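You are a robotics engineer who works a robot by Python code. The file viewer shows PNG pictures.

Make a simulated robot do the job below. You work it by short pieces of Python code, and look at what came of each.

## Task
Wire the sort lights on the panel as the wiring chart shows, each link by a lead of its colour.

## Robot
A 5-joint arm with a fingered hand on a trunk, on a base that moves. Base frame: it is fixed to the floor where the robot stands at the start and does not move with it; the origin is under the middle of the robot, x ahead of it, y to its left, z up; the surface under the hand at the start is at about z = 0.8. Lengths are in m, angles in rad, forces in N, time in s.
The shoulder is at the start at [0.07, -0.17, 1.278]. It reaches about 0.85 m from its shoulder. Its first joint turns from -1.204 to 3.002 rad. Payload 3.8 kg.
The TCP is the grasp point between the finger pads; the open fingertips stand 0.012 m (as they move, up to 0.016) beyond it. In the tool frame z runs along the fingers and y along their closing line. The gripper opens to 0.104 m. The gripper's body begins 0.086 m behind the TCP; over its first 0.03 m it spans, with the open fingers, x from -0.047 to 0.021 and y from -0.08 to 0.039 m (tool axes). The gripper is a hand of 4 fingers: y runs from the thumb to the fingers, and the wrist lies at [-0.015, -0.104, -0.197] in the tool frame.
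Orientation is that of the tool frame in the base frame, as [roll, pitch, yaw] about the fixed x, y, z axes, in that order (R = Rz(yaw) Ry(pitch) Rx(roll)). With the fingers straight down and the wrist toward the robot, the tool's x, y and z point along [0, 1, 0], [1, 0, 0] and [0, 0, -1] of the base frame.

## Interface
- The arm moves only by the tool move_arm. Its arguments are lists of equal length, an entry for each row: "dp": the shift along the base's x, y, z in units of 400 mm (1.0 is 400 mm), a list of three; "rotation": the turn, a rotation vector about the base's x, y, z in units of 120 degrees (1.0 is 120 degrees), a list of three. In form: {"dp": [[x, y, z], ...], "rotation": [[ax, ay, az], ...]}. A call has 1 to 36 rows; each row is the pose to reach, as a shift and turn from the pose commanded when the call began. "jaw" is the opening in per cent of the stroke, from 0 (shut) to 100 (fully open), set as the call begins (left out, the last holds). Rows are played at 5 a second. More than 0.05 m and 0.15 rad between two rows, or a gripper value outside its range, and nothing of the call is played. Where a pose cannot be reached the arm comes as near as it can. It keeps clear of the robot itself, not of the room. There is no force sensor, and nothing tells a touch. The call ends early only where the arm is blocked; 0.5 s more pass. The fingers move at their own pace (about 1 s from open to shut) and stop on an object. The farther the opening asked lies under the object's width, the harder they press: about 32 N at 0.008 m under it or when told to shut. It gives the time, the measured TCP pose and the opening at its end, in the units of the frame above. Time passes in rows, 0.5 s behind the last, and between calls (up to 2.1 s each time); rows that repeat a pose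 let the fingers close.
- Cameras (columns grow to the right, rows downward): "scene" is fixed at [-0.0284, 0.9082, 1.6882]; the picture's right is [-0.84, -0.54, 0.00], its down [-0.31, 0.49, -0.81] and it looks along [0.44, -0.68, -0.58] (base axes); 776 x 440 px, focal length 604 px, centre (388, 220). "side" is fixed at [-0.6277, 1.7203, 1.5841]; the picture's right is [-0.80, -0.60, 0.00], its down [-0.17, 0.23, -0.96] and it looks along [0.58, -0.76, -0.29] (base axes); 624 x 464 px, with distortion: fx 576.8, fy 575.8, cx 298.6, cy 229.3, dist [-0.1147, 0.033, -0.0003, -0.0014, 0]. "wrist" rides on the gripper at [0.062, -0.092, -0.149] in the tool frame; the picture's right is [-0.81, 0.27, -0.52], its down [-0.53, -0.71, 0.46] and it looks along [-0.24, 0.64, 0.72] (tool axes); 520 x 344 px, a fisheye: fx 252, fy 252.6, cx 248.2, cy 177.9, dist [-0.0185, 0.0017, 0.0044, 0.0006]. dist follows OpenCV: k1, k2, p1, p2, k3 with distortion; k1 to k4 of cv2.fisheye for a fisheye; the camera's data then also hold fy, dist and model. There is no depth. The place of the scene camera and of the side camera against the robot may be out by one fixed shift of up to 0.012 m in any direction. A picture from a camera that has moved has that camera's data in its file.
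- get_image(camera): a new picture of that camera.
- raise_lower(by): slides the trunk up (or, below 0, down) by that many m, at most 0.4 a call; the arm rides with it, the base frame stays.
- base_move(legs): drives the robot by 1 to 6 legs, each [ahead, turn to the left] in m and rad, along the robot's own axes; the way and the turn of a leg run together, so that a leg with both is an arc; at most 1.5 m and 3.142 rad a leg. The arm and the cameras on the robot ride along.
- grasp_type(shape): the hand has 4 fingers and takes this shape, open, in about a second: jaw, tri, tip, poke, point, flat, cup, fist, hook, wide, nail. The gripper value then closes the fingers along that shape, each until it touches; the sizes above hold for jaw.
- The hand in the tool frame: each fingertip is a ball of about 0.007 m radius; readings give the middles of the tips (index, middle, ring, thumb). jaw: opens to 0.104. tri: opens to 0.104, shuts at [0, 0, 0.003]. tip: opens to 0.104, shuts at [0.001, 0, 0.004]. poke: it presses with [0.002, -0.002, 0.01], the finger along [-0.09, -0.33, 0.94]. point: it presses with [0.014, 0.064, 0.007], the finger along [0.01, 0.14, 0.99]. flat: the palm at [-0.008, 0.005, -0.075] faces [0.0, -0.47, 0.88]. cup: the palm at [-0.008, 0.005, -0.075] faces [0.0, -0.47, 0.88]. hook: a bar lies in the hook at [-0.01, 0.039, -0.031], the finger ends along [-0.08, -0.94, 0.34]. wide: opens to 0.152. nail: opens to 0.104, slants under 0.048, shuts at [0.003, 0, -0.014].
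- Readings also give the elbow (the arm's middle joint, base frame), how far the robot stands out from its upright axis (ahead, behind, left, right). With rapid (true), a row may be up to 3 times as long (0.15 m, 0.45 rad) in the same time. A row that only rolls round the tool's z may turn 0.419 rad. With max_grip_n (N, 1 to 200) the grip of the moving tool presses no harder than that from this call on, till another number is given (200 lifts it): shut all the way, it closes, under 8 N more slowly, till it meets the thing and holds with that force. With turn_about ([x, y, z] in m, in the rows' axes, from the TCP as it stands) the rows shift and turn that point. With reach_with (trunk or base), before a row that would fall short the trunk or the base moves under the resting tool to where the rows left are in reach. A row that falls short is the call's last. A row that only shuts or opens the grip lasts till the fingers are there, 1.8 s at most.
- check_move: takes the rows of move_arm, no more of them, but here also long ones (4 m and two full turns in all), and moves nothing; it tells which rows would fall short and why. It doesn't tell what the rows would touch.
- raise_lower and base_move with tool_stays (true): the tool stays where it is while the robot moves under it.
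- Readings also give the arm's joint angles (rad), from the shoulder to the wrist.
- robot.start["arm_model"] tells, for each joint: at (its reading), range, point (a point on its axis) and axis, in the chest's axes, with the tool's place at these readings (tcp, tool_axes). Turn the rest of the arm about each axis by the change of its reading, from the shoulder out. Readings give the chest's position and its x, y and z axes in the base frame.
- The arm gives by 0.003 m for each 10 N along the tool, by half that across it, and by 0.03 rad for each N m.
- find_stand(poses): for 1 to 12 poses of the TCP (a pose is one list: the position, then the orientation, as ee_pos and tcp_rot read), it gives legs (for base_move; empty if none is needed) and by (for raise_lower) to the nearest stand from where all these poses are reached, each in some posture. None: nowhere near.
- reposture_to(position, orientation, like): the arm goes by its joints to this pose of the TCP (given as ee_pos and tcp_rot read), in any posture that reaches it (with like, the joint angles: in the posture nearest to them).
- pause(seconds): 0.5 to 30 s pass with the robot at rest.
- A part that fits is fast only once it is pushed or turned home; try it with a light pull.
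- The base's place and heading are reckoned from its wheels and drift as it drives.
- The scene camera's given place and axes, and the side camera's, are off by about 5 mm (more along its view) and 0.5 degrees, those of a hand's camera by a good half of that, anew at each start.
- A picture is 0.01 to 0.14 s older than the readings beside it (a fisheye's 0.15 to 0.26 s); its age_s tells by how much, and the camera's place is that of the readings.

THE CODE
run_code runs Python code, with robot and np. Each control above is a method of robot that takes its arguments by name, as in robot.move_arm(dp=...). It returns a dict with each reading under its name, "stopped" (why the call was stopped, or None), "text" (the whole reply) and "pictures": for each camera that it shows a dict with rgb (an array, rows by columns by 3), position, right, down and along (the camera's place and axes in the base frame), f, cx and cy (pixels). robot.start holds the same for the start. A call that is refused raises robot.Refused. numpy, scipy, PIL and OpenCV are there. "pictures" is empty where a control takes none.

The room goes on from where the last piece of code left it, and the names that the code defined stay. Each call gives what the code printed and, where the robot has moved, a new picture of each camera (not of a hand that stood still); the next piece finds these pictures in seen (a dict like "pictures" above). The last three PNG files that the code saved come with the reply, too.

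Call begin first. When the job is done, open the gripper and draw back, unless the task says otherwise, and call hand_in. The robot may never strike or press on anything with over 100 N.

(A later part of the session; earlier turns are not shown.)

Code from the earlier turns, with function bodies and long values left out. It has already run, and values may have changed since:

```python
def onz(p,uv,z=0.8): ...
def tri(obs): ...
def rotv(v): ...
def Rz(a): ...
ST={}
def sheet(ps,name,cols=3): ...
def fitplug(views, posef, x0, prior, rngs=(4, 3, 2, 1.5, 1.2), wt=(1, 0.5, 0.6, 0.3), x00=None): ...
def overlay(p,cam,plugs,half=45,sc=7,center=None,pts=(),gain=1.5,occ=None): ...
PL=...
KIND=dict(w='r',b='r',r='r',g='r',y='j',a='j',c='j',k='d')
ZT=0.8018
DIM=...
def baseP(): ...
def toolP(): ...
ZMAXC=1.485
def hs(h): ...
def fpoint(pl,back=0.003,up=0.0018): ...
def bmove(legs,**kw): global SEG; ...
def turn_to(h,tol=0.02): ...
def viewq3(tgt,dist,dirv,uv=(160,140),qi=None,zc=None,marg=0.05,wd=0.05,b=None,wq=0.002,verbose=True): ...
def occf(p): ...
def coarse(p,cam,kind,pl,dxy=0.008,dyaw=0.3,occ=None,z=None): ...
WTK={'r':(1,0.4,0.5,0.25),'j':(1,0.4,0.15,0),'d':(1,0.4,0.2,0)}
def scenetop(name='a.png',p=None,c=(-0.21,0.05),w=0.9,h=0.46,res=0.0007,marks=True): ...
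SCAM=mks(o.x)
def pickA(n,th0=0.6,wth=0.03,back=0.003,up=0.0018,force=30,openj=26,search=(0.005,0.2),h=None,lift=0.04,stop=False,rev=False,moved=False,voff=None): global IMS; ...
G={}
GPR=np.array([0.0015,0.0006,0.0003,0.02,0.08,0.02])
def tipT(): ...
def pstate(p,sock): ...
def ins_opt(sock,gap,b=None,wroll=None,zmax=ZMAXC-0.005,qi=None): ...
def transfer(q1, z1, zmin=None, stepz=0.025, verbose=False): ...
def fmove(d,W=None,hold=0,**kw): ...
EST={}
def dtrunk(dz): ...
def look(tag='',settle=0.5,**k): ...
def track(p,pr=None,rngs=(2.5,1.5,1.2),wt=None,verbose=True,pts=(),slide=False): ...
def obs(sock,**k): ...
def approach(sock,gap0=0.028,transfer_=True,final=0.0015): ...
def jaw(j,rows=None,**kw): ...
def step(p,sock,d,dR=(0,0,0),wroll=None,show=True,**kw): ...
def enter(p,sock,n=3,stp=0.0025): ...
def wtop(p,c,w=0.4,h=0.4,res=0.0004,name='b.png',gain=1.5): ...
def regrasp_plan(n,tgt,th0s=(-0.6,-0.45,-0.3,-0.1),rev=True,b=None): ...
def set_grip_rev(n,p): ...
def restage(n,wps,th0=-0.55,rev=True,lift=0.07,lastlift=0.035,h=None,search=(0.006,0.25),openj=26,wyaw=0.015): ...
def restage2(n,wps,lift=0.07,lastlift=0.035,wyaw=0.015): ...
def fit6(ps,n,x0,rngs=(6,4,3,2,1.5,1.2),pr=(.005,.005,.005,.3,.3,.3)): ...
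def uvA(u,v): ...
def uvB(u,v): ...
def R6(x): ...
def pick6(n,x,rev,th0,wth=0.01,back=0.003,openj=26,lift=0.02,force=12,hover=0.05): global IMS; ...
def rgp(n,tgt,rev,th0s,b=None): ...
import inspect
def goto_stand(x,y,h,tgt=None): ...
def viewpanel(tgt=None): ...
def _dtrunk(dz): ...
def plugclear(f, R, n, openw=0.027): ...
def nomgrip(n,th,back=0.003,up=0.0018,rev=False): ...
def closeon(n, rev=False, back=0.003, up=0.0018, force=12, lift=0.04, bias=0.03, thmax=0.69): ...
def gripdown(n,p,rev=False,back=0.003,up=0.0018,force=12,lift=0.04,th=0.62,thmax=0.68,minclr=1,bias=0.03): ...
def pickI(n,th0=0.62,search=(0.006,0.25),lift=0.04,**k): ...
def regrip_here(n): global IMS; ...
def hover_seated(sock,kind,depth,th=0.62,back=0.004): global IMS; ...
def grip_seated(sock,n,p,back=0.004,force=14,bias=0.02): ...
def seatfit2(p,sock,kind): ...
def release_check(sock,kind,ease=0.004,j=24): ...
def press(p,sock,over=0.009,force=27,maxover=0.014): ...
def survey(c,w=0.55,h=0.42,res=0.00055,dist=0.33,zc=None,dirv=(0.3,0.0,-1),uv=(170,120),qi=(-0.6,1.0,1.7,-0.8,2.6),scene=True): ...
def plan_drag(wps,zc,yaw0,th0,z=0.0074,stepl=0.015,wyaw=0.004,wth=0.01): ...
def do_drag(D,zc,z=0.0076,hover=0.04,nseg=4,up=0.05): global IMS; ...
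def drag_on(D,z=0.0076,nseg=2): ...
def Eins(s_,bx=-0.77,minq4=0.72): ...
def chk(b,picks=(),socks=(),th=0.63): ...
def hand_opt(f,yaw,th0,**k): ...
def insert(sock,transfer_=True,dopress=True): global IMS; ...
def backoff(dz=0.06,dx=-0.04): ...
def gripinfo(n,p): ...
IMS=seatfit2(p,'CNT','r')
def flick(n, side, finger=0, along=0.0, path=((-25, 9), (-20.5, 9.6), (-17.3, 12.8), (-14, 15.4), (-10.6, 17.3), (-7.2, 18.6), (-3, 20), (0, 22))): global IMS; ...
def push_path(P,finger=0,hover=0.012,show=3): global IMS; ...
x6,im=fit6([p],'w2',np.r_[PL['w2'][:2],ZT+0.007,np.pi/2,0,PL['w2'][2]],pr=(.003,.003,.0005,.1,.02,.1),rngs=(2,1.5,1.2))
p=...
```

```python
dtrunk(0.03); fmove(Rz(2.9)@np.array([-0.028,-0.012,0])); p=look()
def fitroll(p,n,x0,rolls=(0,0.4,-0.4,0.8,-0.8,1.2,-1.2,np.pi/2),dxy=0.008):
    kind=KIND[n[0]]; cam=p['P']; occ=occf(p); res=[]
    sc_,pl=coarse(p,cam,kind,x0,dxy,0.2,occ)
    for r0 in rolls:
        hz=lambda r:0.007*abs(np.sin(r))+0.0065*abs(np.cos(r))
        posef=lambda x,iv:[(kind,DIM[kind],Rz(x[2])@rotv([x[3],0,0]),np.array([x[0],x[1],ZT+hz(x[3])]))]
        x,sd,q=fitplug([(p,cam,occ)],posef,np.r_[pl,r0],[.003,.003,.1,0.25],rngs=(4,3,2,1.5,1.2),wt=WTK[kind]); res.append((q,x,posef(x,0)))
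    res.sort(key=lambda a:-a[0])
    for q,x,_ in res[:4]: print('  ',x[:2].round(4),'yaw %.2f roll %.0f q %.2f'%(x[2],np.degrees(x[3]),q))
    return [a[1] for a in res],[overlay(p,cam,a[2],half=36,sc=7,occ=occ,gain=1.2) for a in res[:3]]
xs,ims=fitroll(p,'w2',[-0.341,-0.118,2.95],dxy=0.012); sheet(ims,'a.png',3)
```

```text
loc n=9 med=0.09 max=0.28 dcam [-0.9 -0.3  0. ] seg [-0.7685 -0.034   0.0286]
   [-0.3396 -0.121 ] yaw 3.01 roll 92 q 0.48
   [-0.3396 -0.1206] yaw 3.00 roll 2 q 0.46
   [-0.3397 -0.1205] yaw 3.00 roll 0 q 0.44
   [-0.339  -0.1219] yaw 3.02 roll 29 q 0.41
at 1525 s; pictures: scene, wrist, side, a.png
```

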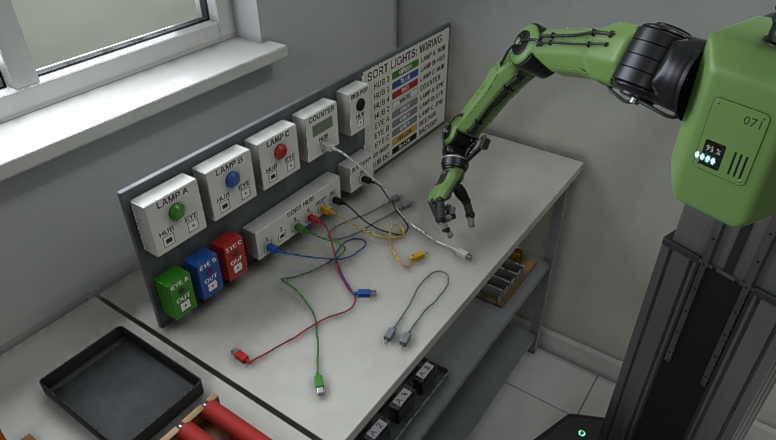

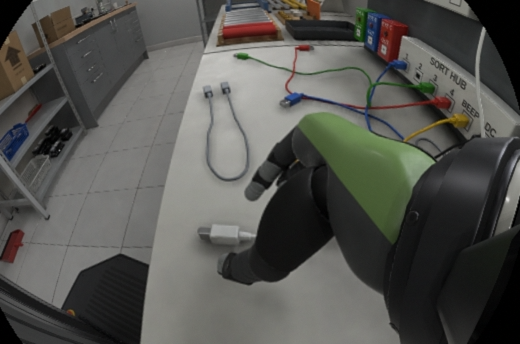

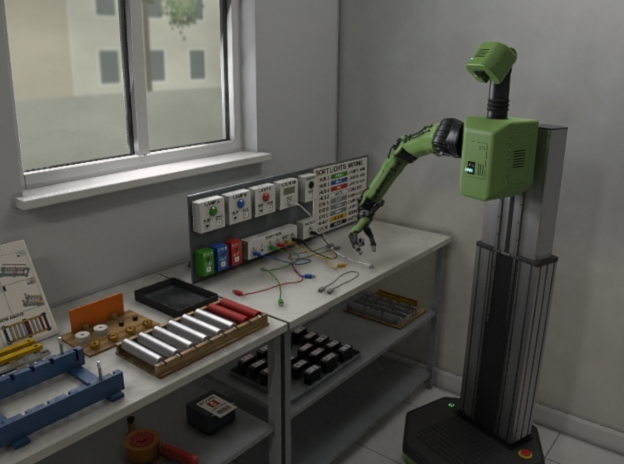

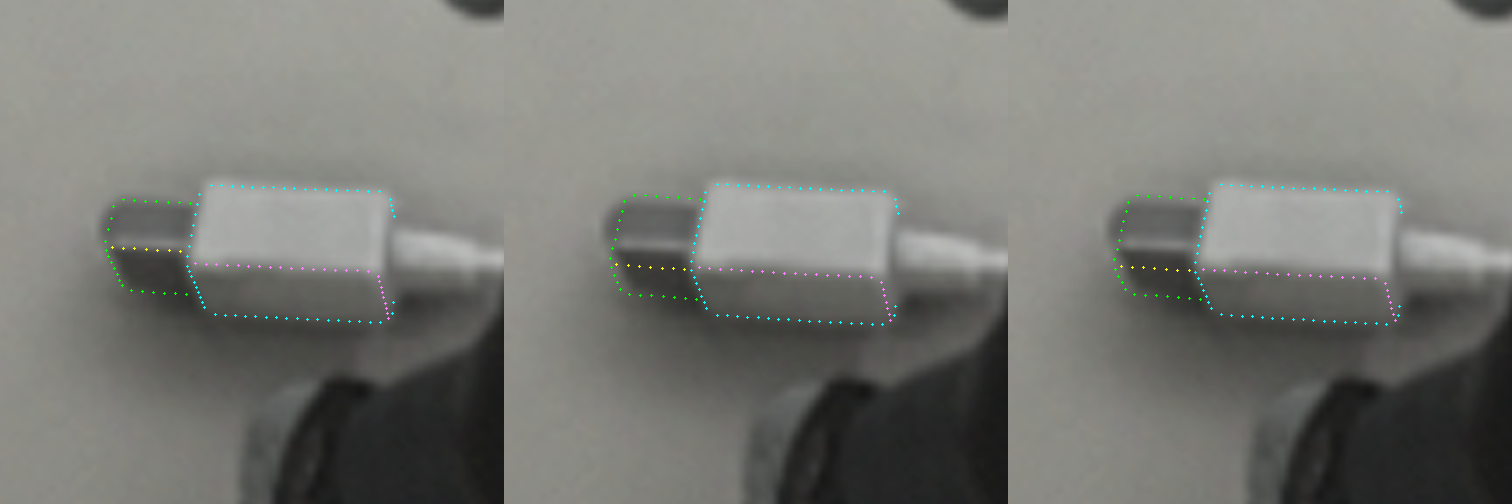

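```python
PL['w2']=[-0.3396,-0.121,3.01]
p=flick('w2',-1,finger=3,path=((-25,9.3),(-20.5,9.8),(-17.3,12.8),(-14,15.4),(-10.6,17.3),(-7.2,18.6),(-3,19.4),(2,19.8),(5,20.2),(6,23)))
dtrunk(0.025); fmove(Rz(2.9)@np.array([-0.028,0.028,0])); p=look()
xs,ims=fitroll(p,'w2',[-0.338,-0.106,2.88],dxy=0.012); sheet(ims,'b.png',3)
```

```text
start err [ 0.1 -0.6  0.1] True low tip 8.3
loc n=10 med=0.06 max=0.22 dcam [0.1 1.4 0.5] seg [-0.7698 -0.0352  0.0281]
   [-0.3369 -0.1038] yaw 2.99 roll 61 q 0.51
   [-0.3377 -0.1052] yaw 2.99 roll -8 q 0.51
   [-0.3378 -0.1051] yaw 2.99 roll -7 q 0.51
   [-0.337  -0.1041] yaw 2.99 roll 65 q 0.50
at 1539 s; pictures: scene, wrist, side, a.png, b.png
```

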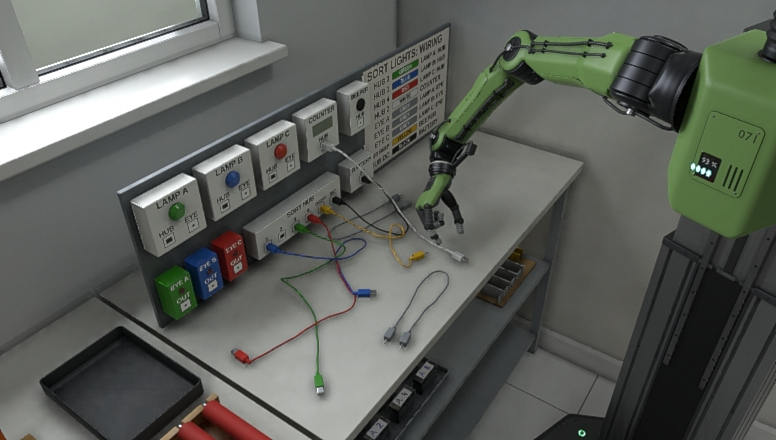

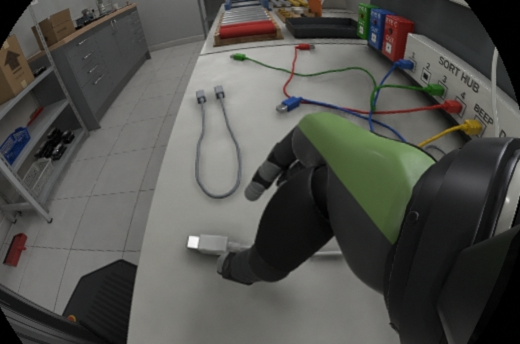

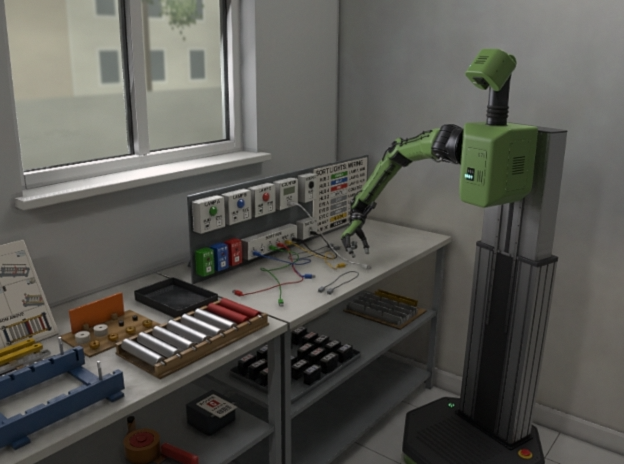

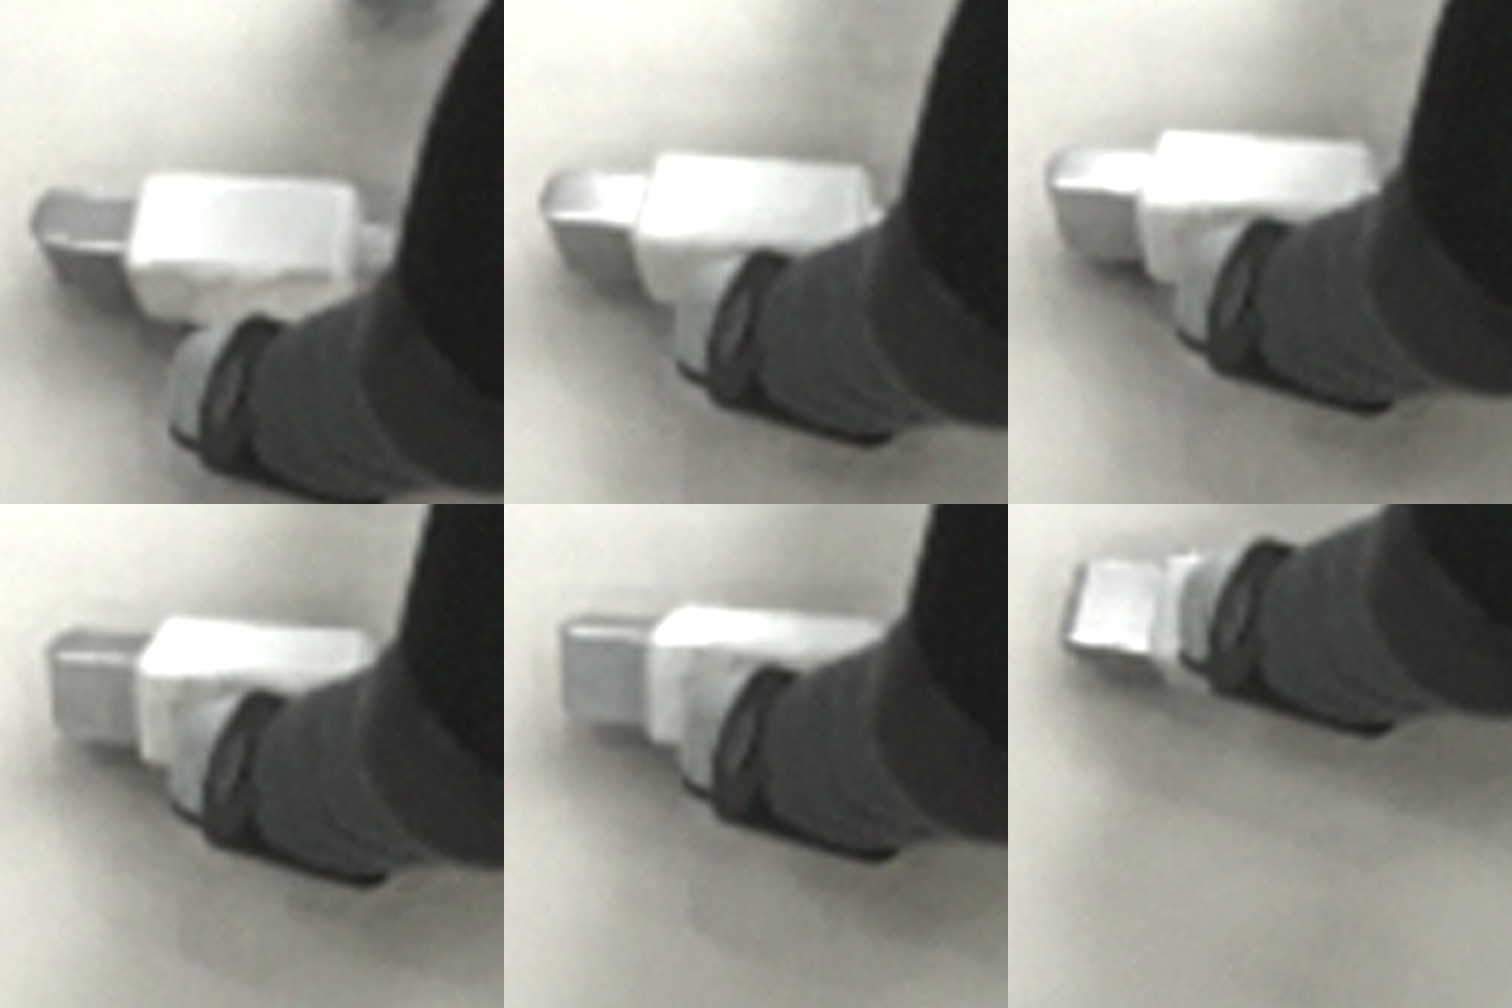

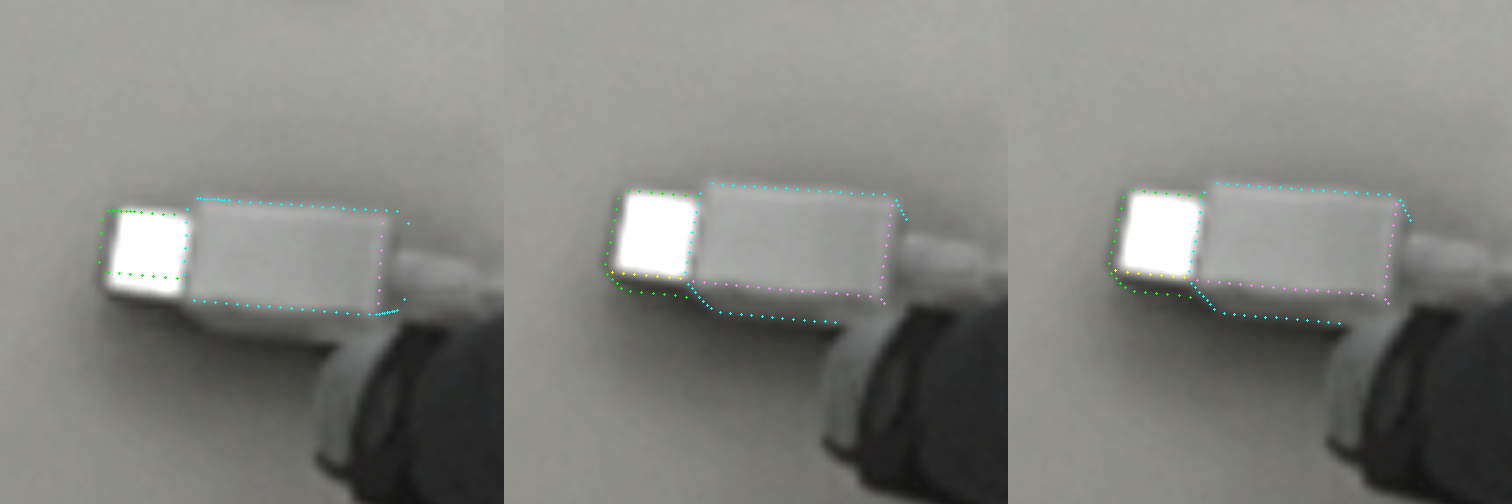

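```python
PL['w2']=[-0.3378,-0.1051,2.99]
for th in (0.63,0.58):
  for yw in (3.02,2.95,2.88):
    h=hand_opt(fpoint(PL['w2']),yw,th,wth=0.03,zmax=ZMAXC-0.04,qi=ST['q']); print(yw,hs(h),plugclear(h['f'],h['R'],'w2'))
b=baseP()
for dh in (0.08,0.15): chk((b[0],b[1],b[2]+dh),['w2'])
```

```text
3.02 q [-1.1   1.32  1.23  0.99  1.49] zc 1.270 err [0.1 0.1 0. ] dyaw -0.00 th 0.64 roll -0.00 [(9, 'y2:ring'), (10, 'table')]
2.95 q [-1.08  1.28  1.24  0.94  1.51] zc 1.280 err [-0.  0.  0.] dyaw -0.00 th 0.63 roll -0.00 [(10, 'table'), (10, 'y2:ring2')]
2.88 q [-1.06  1.23  1.24  0.9   1.53] zc 1.289 err [-0. -0.  0.] dyaw -0.00 th 0.63 roll -0.00 [(10, 'table'), (11, 'y2:ring2')]
3.02 q [-1.1   1.31  1.26  0.92  1.45] zc 1.281 err [0.1 0.1 0. ] dyaw -0.00 th 0.58 roll -0.01 [(10, 'y2:ring'), (13, 'table')]
2.95 q [-1.08  1.27  1.27  0.88  1.47] zc 1.290 err [-0.  0.  0.] dyaw -0.00 th 0.58 roll -0.00 [(13, 'table')]
2.88 q [-1.06  1.22  1.27  0.84  1.49] zc 1.298 err [-0. -0.  0.] dyaw -0.00 th 0.58 roll -0.00 [(13, 'table')]
stand [-0.83 -0.12  1.32]
   w2 q [-1.1   1.22  1.14  1.06  1.47] zc 1.279 err [0.2 0.2 0. ] dyaw -0.01 th 0.65 roll -0.01 [(8, 'y2:ring'), (10, 'table')] [(0.031, 'palm2'), (0.157, 'fore'), (0.421, 'upper')]
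stand [-0.83 -0.12  1.39]
   w2 q [-1.1   1.14  1.08  1.09  1.44] zc 1.292 err [0.2 0.2 0. ] dyaw -0.01 th 0.64 roll -0.01 [(9, 'y2:ring'), (10, 'table')] [(0.032, 'palm2'), (0.16, 'fore'), (0.433, 'upper')]
at 1539 s; pictures: none, as the robot has not moved
```

```python
IMS=[]; jaw(27)
p=gripdown('w2',p,th=0.62,bias=0.02); gripinfo('w2',p)
```

```text
replan q [-1.1   1.31  1.24  0.96  1.48] zc 1.274 err [0. 0. 0.] dyaw -0.00 th 0.62 roll -0.00
clear [(9, 'y2:ring'), (11, 'table')]
  align d [ 0.3 -1.   0. ] dR [ 0. -0. -0.] dz 0.0 left [ 0.  0. -0.]
err(along,left,up) [-0.4  0.5 19.3] dyaw 0.001 th 0.62 roll -0.000
w2 [-0.3392 -0.1051  2.9675] moved [-1.4 -0.  -1.3] score 0.0 q 0.39
err(along,left,up) [-1.5  0.6  0.5] dyaw 0.023 th 0.62 roll -0.000
  square: dz 2.8 left [-0. -0.  0.]
w2 [-0.3394 -0.1056  2.9751] moved [-0.3 -0.5  0.4] score 0.0 q 0.34
err(along,left,up) [-0.  -0.3 -0. ] dyaw -0.009 th 0.63 roll -0.001
grip 0.0113 [0.0008, 0.0108, 0.0042] [0.0, -0.0156, 0.0028]
w2 [-0.3388 -0.1068  3.0699] moved [ 0.6 -1.3  5.4] score 5.2 q 0.33
grip 0.0135
grip: pinch in plug frame [-2.3 -1.6  1.6] yaw in hand 0.052 q 0.35
  inhand d(mm) [ 0.7 -0.3  0.1] rot(deg r,p,y) [-0.2 -2.7 -0.6] q 0.37
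skew -0.042 pinch [-3.  -1.4  1.5] th 0.58
at 1551 s; pictures: scene, wrist, side, a.png, g.png
```

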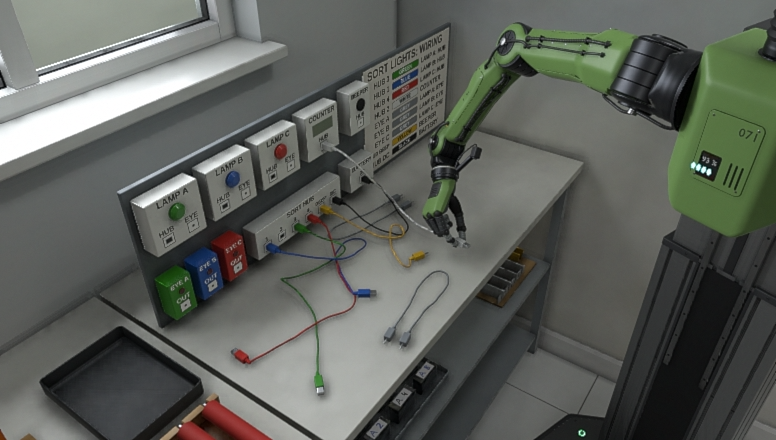

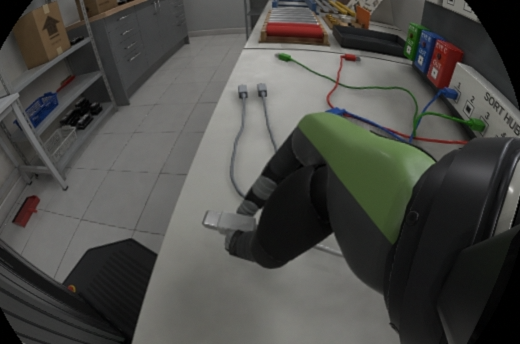

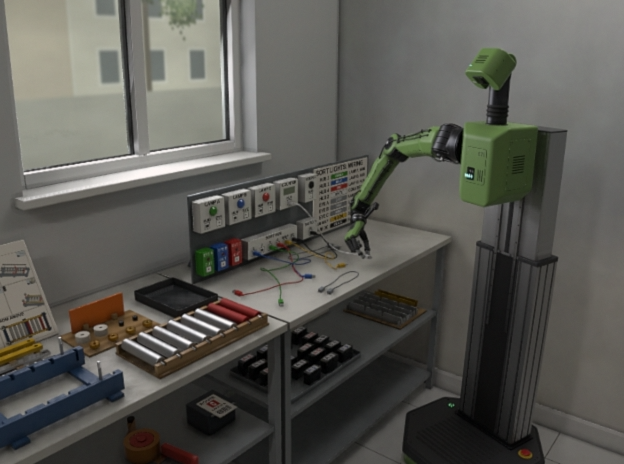

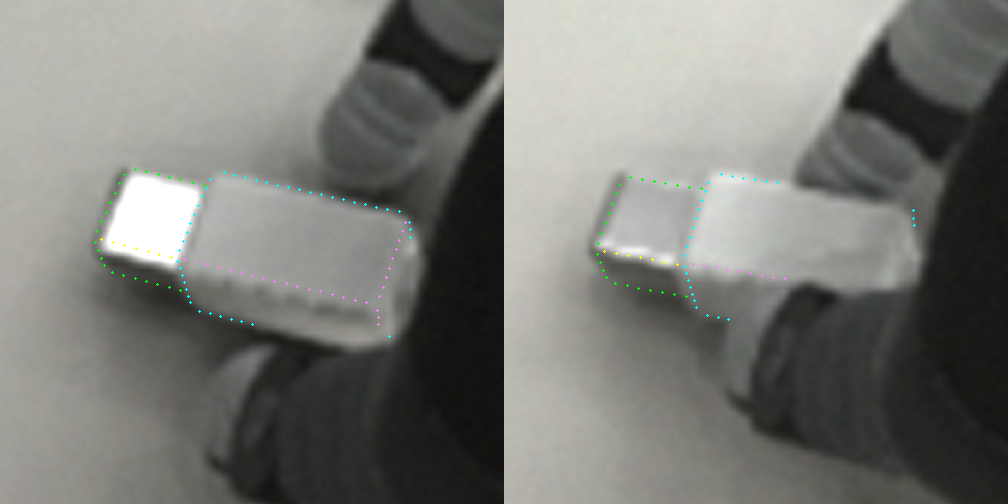

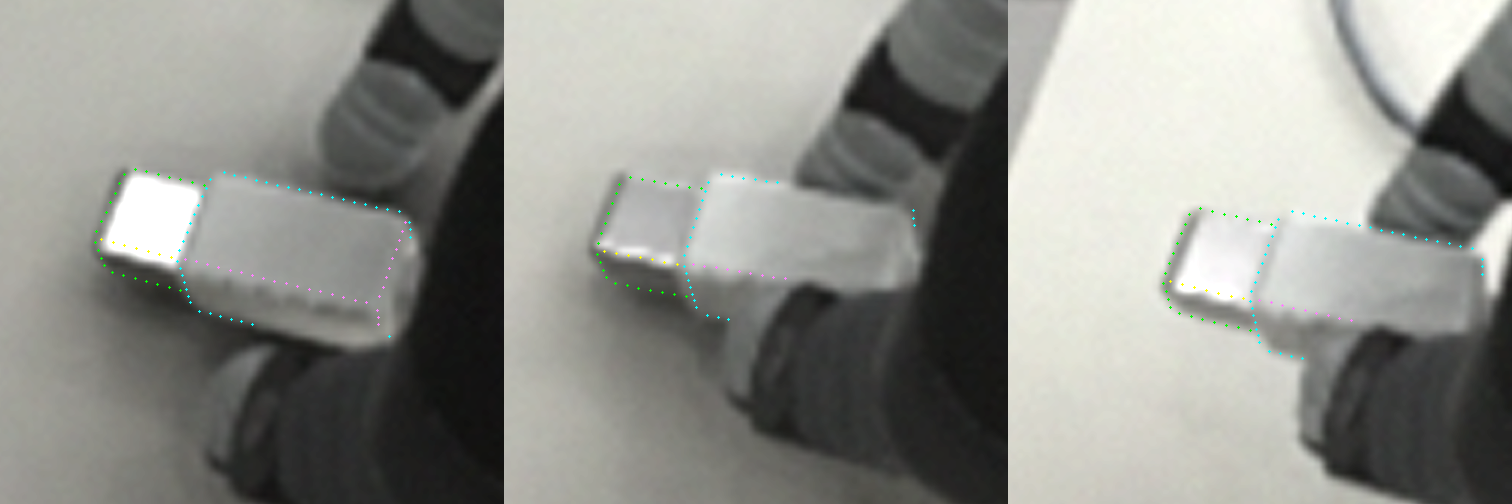

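```python
jaw(0,rows=2,max_grip_n=14); dtrunk(0.07)
b=baseP(); bmove([[0.18,0]]); turn_to(1.2,0.015); EST.clear(); p=look(); print(baseP()); IMS=[track(p,pr=np.array([0.002,0.001,0.001,0.2,0.06,0.04]),rngs=(3,2,1.5,1.2))]; print(GPR,WTK); sheet(IMS,'a.png',1); scenetop('b.png')
```

```text
loc n=13 med=0.07 max=0.15 dcam [-0.5 -0.3  0.3] seg [-0.7707 -0.0342  0.0258]
[-0.7733  0.0511  1.1959]
  inhand d(mm) [ 0.5 -0.3  0.4] rot(deg r,p,y) [-2.5 -1.  -0.6] q 0.49
[0.0015 0.0006 0.0003 0.02   0.08   0.02  ] {'r': (1, 0.4, 0.5, 0.25), 'j': (1, 0.4, 0.15, 0), 'd': (1, 0.4, 0.2, 0)}
at 1557 s; pictures: scene, wrist, side, a.png, b.png
```

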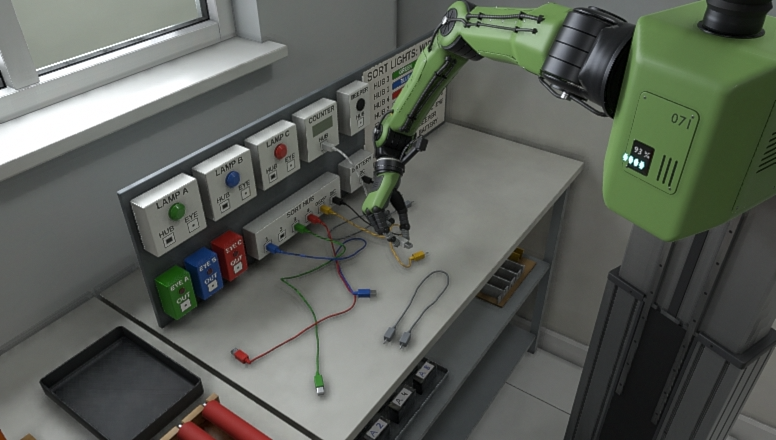

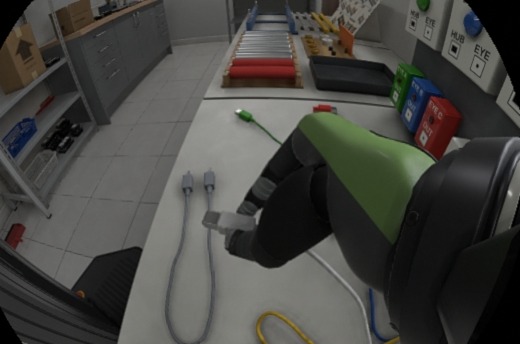

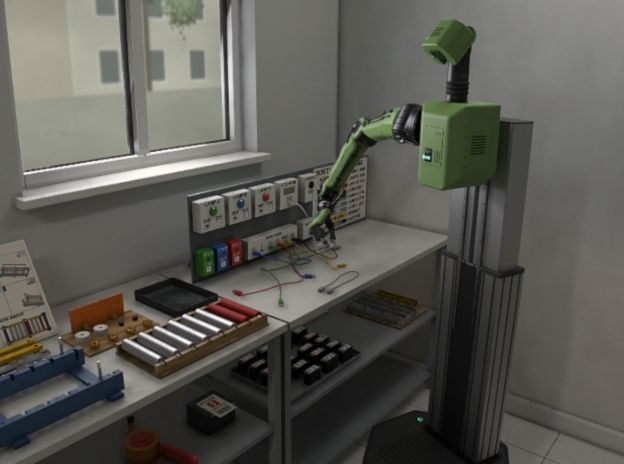

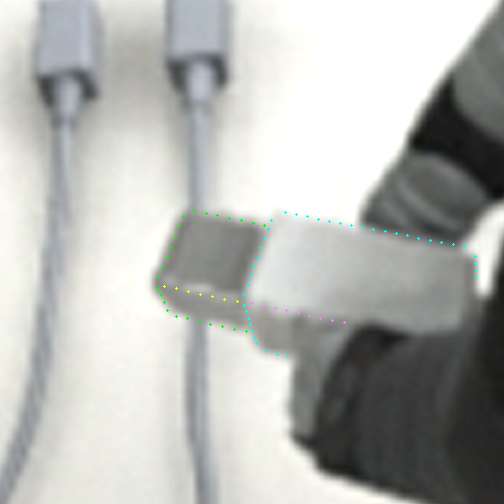

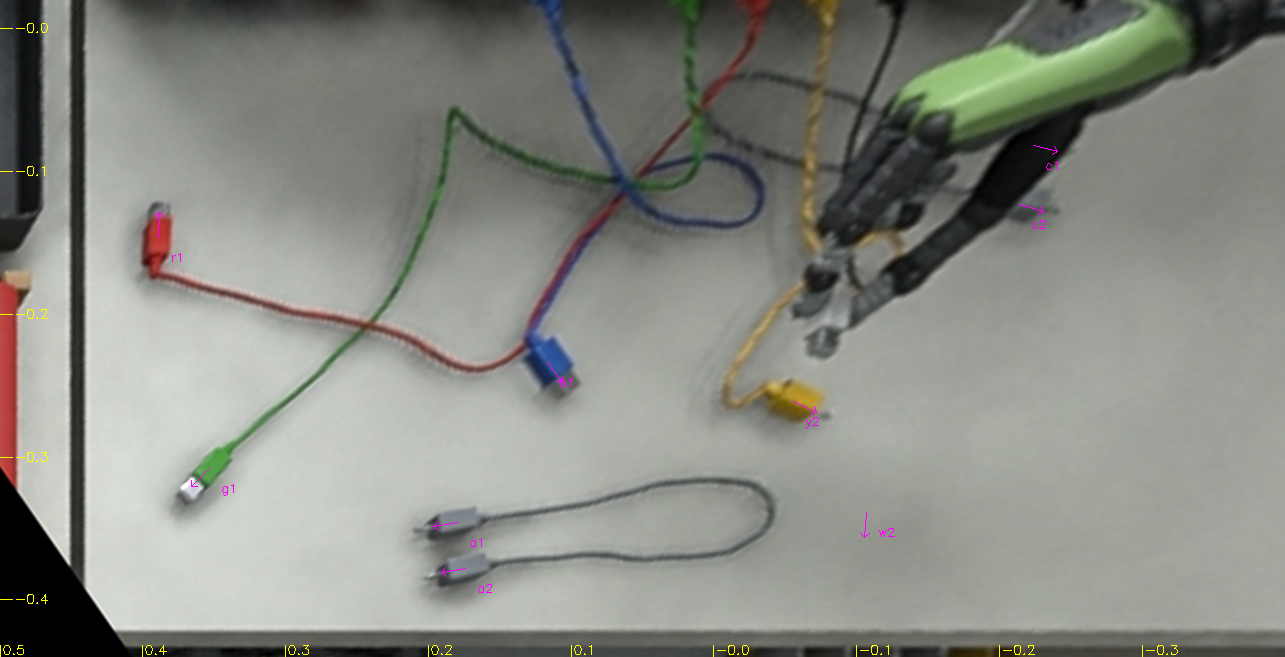

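```python
q1,z1=ins_opt('H2',0.06); transfer(q1,min(ZMAXC,z1+0.04),verbose=True)
p=look(); IMS=[track(p,pr=np.array([0.002,0.001,0.001,0.2,0.08,0.04]),rngs=(3,2,1.5,1.2))]; print(pstate(p,'H2')); sheet(IMS,'a.png',1); scenetop('b.png')
```

```text
ins H2 q [-0.02  0.73  1.31 -1.69  2.89] zc 1.356 err [ 0.  0. -0.] [-0. -0.  0.] [(0.06, 'ring'), (0.094, 'cam'), (0.673, 'upper')]
    [-0.245  0.057  0.907]
    [-0.213  0.072  0.895]
    [-0.181  0.09   0.895]
    [-0.15   0.094  0.912]
    [-0.119  0.101  0.899]
    [-0.088  0.11   0.899]
loc n=12 med=0.09 max=0.21 dcam [ 0.2 -1.5  0.3] seg [-0.7707 -0.035   0.0259]
  inhand d(mm) [1.2 0.1 0.4] rot(deg r,p,y) [-4.1 -2.8 -1.3] q 0.50
tip(x,y,z) [-59.1    0.41  40.89]  roll,pitch,yaw [-1.4 -1.7 -0.4]
at 1574 s; pictures: scene, wrist, side, a.png, b.png
```

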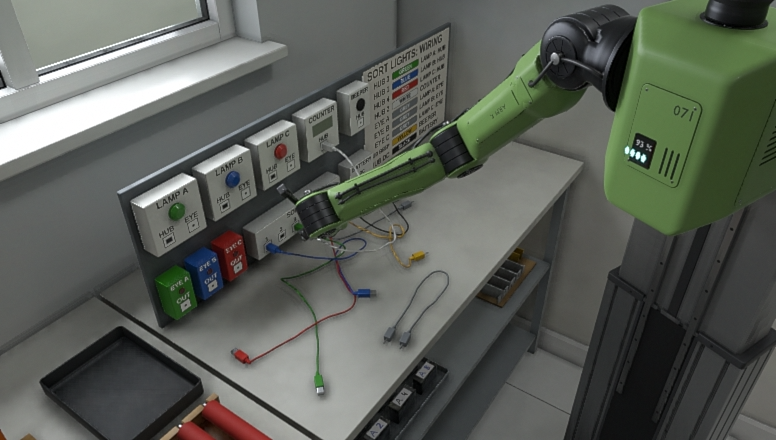

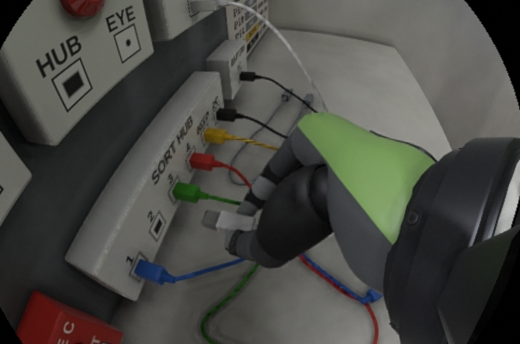

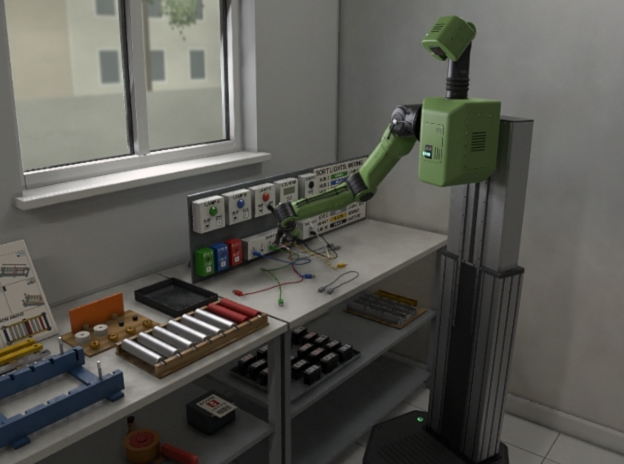

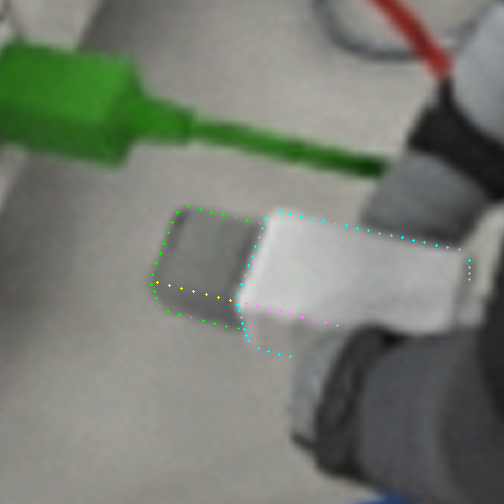

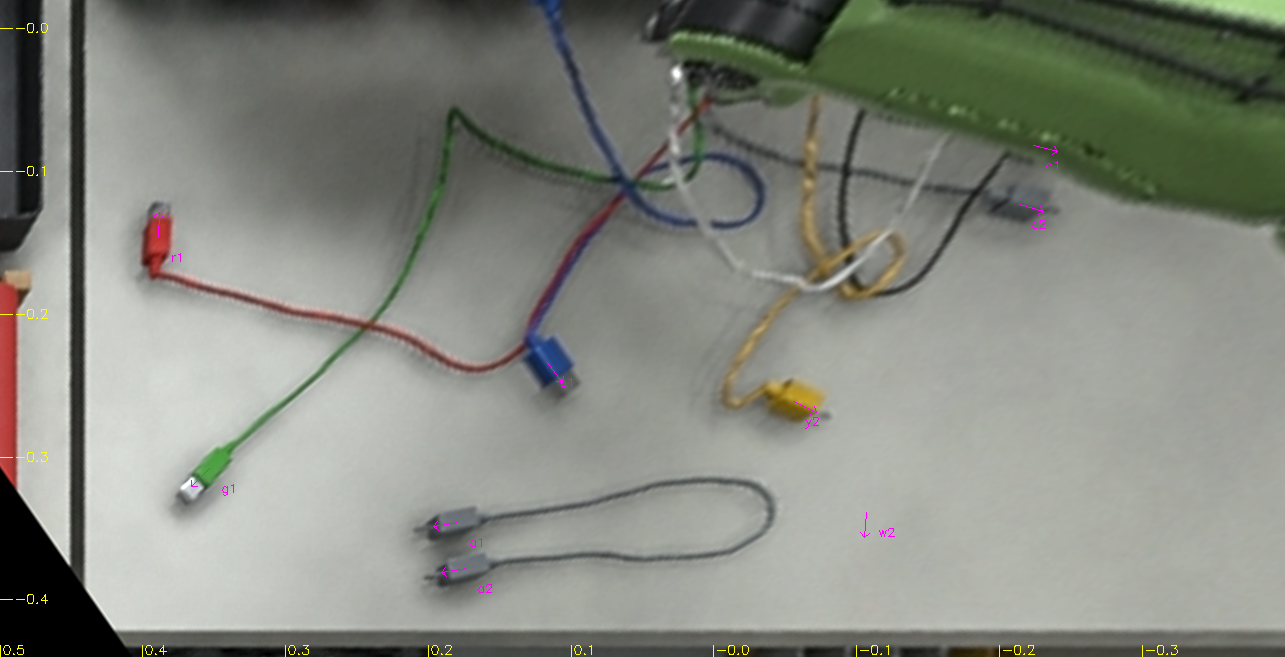

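```python
G['xref']=G['x'].copy()
p=insert('H2')
```

```text
ins H2 q [ 0.08  0.72  1.07 -1.52  2.81] zc 1.380 err [ 0.  0. -0.] [-0. -0. -0.] [(0.061, 'ring'), (0.058, 'cam'), (0.699, 'upper')]
  inhand d(mm) [1.  0.  0.5] rot(deg r,p,y) [-3.8 -3.7 -1. ] q 0.39
tip(x,y,z) [-27.61  -1.36   0.29]  roll,pitch,yaw [ 0.4 -0.7  0.3] n 9
  move [15.6  1.4 -0.3] dz -14.4 left deg [0. 0. 0.]
  inhand d(mm) [1.1 0.1 0.5] rot(deg r,p,y) [-3.8 -4.7 -1.1] q 0.34
tip(x,y,z) [-12.38  -0.29  -0.75]  roll,pitch,yaw [-0.6 -1.1 -0.4] n 6
  move [8.4 0.3 0.7] dz 0.0 left deg [-0.7 -0.4 -0.2]
  inhand d(mm) [1.  0.1 0.5] rot(deg r,p,y) [-3.7 -4.8 -1. ] q 0.41
tip(x,y,z) [-4.55 -0.59  0.45]  roll,pitch,yaw [-0.5 -0.6 -0.2] n 5
  move [ 3.   0.6 -0.4] dz 0.0 left deg [-0.4 -0.2 -0.1]
localize: too few 2
  inhand d(mm) [1.  0.1 0.5] rot(deg r,p,y) [-3.6 -4.4 -1.2] q 0.39
tip(x,y,z) [-1.46  0.15 -0.38]  roll,pitch,yaw [-0.5  0.2 -0.3] n 0
hand th 0.54 q [ 0.18  0.74  0.95 -1.5   2.72]
cmd 1.0 n 6 lag [ 0.3  0.2 -0.2] | inhand [-0.1  0.   0. ] [ 0.4 -1.  -0.5] q 0.32 | tip(x,y,z) [ 1.28  0.08 -0.09]  roll,pitch,yaw [ 0.2 -0.6 -0.5]
cmd 3.5 n 4 lag [-0.8 -0.1  0.9] | inhand [-0.4 -0.2  0. ] [ 0.4 -0.9 -0.4] q 0.38 | tip(x,y,z) [ 2.64 -0.18  0.82]  roll,pitch,yaw [ 0.2 -0.4 -0.5]
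cmd 6.0 n 1 lag [ 0.  0. -0.] | inhand [-0.6 -0.2  0. ] [ 0.4 -0.7 -0.7] q 0.37 | tip(x,y,z) [ 5.01 -0.3   0.74]  roll,pitch,yaw [ 0.3 -0.1 -0.7]
entered True
cmd 8.9 n 0 lag [ 0.  0. -0.] | inhand [-0.8 -0.1  0. ] [ 0.3 -0.5 -0.8] q 0.35 | tip(x,y,z) [ 7.67 -0.33  0.62]  roll,pitch,yaw [ 0.4  0.2 -0.8]
cmd 11.8 n 0 lag [ 0.  0. -0.] | inhand [-1.1 -0.1  0. ] [ 0.3 -0.8 -0.5] q 0.34 | tip(x,y,z) [10.19 -0.2   0.8 ]  roll,pitch,yaw [ 0.6 -0.  -0.5]
cmd 14.7 n 0 lag [ 0.  0. -0.] | inhand [-1.8 -0.2  0. ] [0.1 0.7 1.6] q 0.32 | tip(x,y,z) [12.23  0.72  0.18]  roll,pitch,yaw [0.6 1.5 1.8]
cmd 17.5 n 0 lag [ 0.  0. -0.] | inhand [-2.3 -0.2  0. ] [ 0.2 -1.   0.6] q 0.24 | tip(x,y,z) [14.75  0.18  1.02]  roll,pitch,yaw [ 0.9 -0.1  0.8]
cmd 20.4 n 0 lag [ 0.  0. -0.] | inhand [-1.9 -0.3  0. ] [ 0.2 -0.7  0.2] q 0.24 | tip(x,y,z) [18.02 -0.11  0.82]  roll,pitch,yaw [1.  0.3 0.4]
loc n=7 med=0.16 max=0.19 dcam [ 0.4 -0.2  0.6] seg [-0.7699 -0.036   0.0264]
seat H2 depth 13.2 of 12.0 (gap -1.2) yz [0.2 0. ] rpy [ 1.4  0.1 -0. ] q 0.29
th 0.54 q [ 0.11  0.74  1.08 -1.59  2.75]
at 1600 s; pictures: scene, wrist, side, a.png
```

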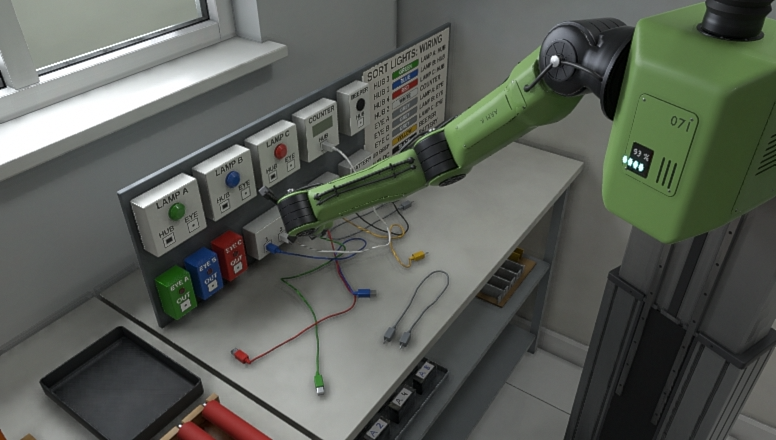

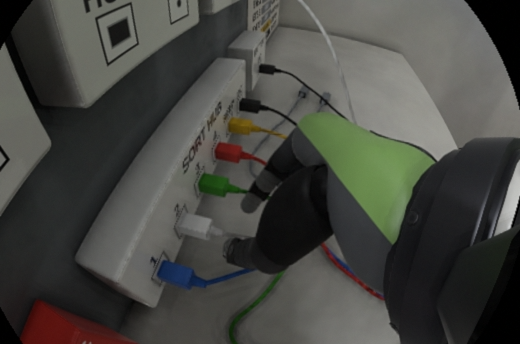

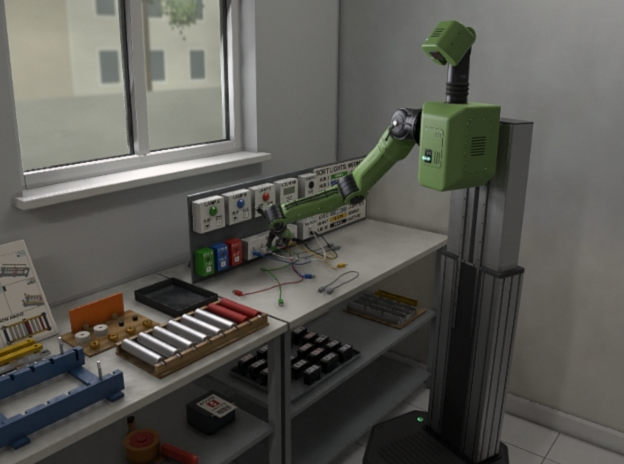

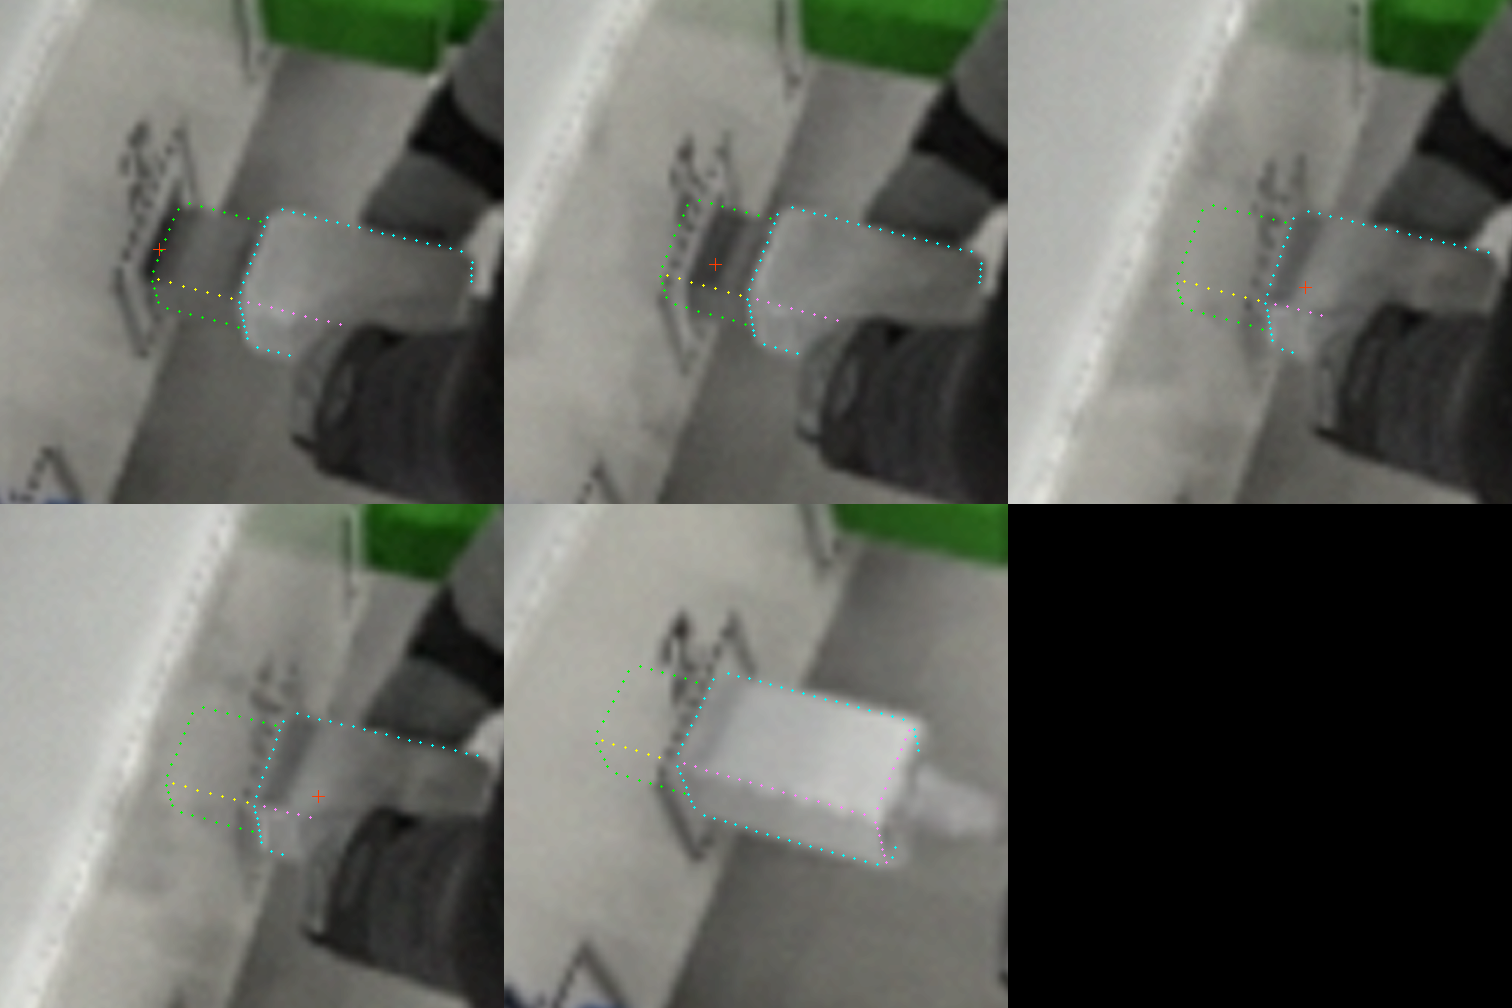

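```python
backoff(0.08,-0.06)
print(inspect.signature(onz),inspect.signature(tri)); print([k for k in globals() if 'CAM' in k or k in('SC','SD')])
print('back-left corner',onz(SCAM,(97,296),ZT),'back right',onz(SCAM,(452,123),ZT))
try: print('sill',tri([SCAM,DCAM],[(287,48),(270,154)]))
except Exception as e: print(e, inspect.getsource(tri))
for y in (0.15,-0.15,-0.4):
    q=viewq3([0.13,y,ZT],0.62,[0.1,0,-1],uv=(170,130),qi=[1.0,0.5,1.0,-1.5,1.5],zc=1.48,marg=0.07,wd=0.3)
```

```text
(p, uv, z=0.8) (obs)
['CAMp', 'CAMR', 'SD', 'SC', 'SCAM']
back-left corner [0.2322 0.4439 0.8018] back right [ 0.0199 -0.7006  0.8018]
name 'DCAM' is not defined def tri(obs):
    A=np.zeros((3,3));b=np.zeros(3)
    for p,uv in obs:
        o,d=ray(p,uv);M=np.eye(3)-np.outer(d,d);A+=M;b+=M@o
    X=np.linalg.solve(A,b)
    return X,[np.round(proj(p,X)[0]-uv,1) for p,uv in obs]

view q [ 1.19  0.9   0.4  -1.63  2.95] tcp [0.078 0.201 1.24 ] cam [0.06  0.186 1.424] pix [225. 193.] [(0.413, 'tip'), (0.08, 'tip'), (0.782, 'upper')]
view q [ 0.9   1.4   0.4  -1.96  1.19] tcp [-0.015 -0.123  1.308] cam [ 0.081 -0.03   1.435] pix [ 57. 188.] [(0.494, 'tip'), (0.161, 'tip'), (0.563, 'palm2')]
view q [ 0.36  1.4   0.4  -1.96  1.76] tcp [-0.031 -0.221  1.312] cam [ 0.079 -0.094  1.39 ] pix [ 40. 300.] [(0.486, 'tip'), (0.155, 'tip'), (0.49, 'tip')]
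at 1603 s; pictures: scene, wrist, side
```

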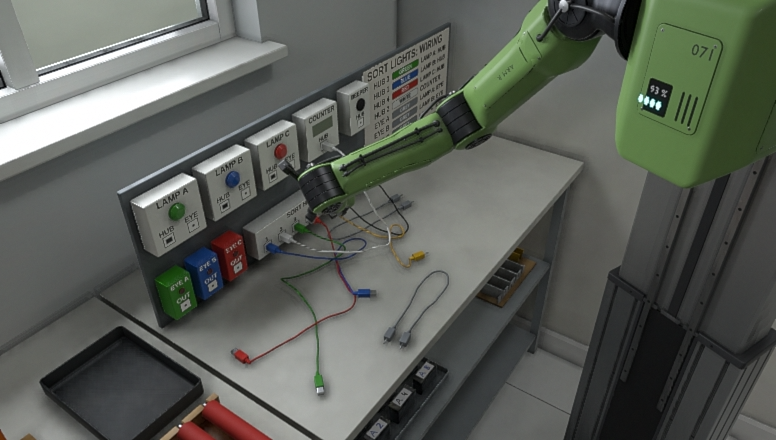

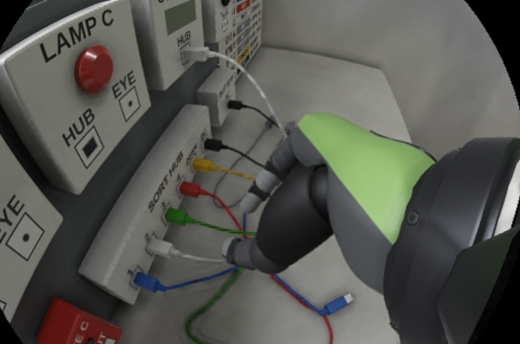

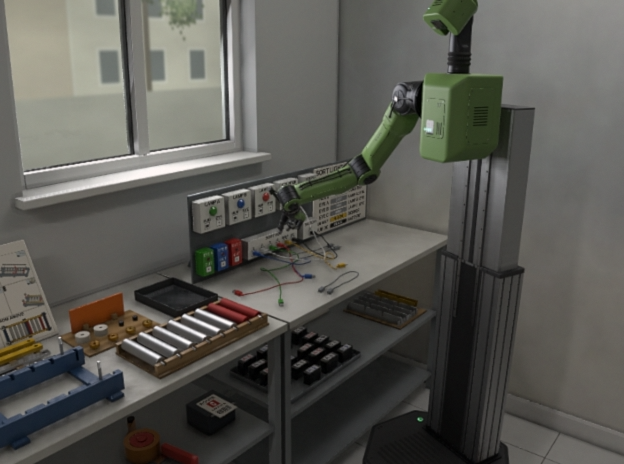

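```python
import inspect
print(ST['q'].round(2),ST['cp'],baseP(),toolP()[0])
```

```text
[-0.05  0.7   1.35 -1.74  2.87] [-0.0014  0.0876  1.4663] [-0.7741  0.0509  1.1967] [-0.1155  0.1108  0.9614]
at 1603 s; pictures: none, as the robot has not moved
```

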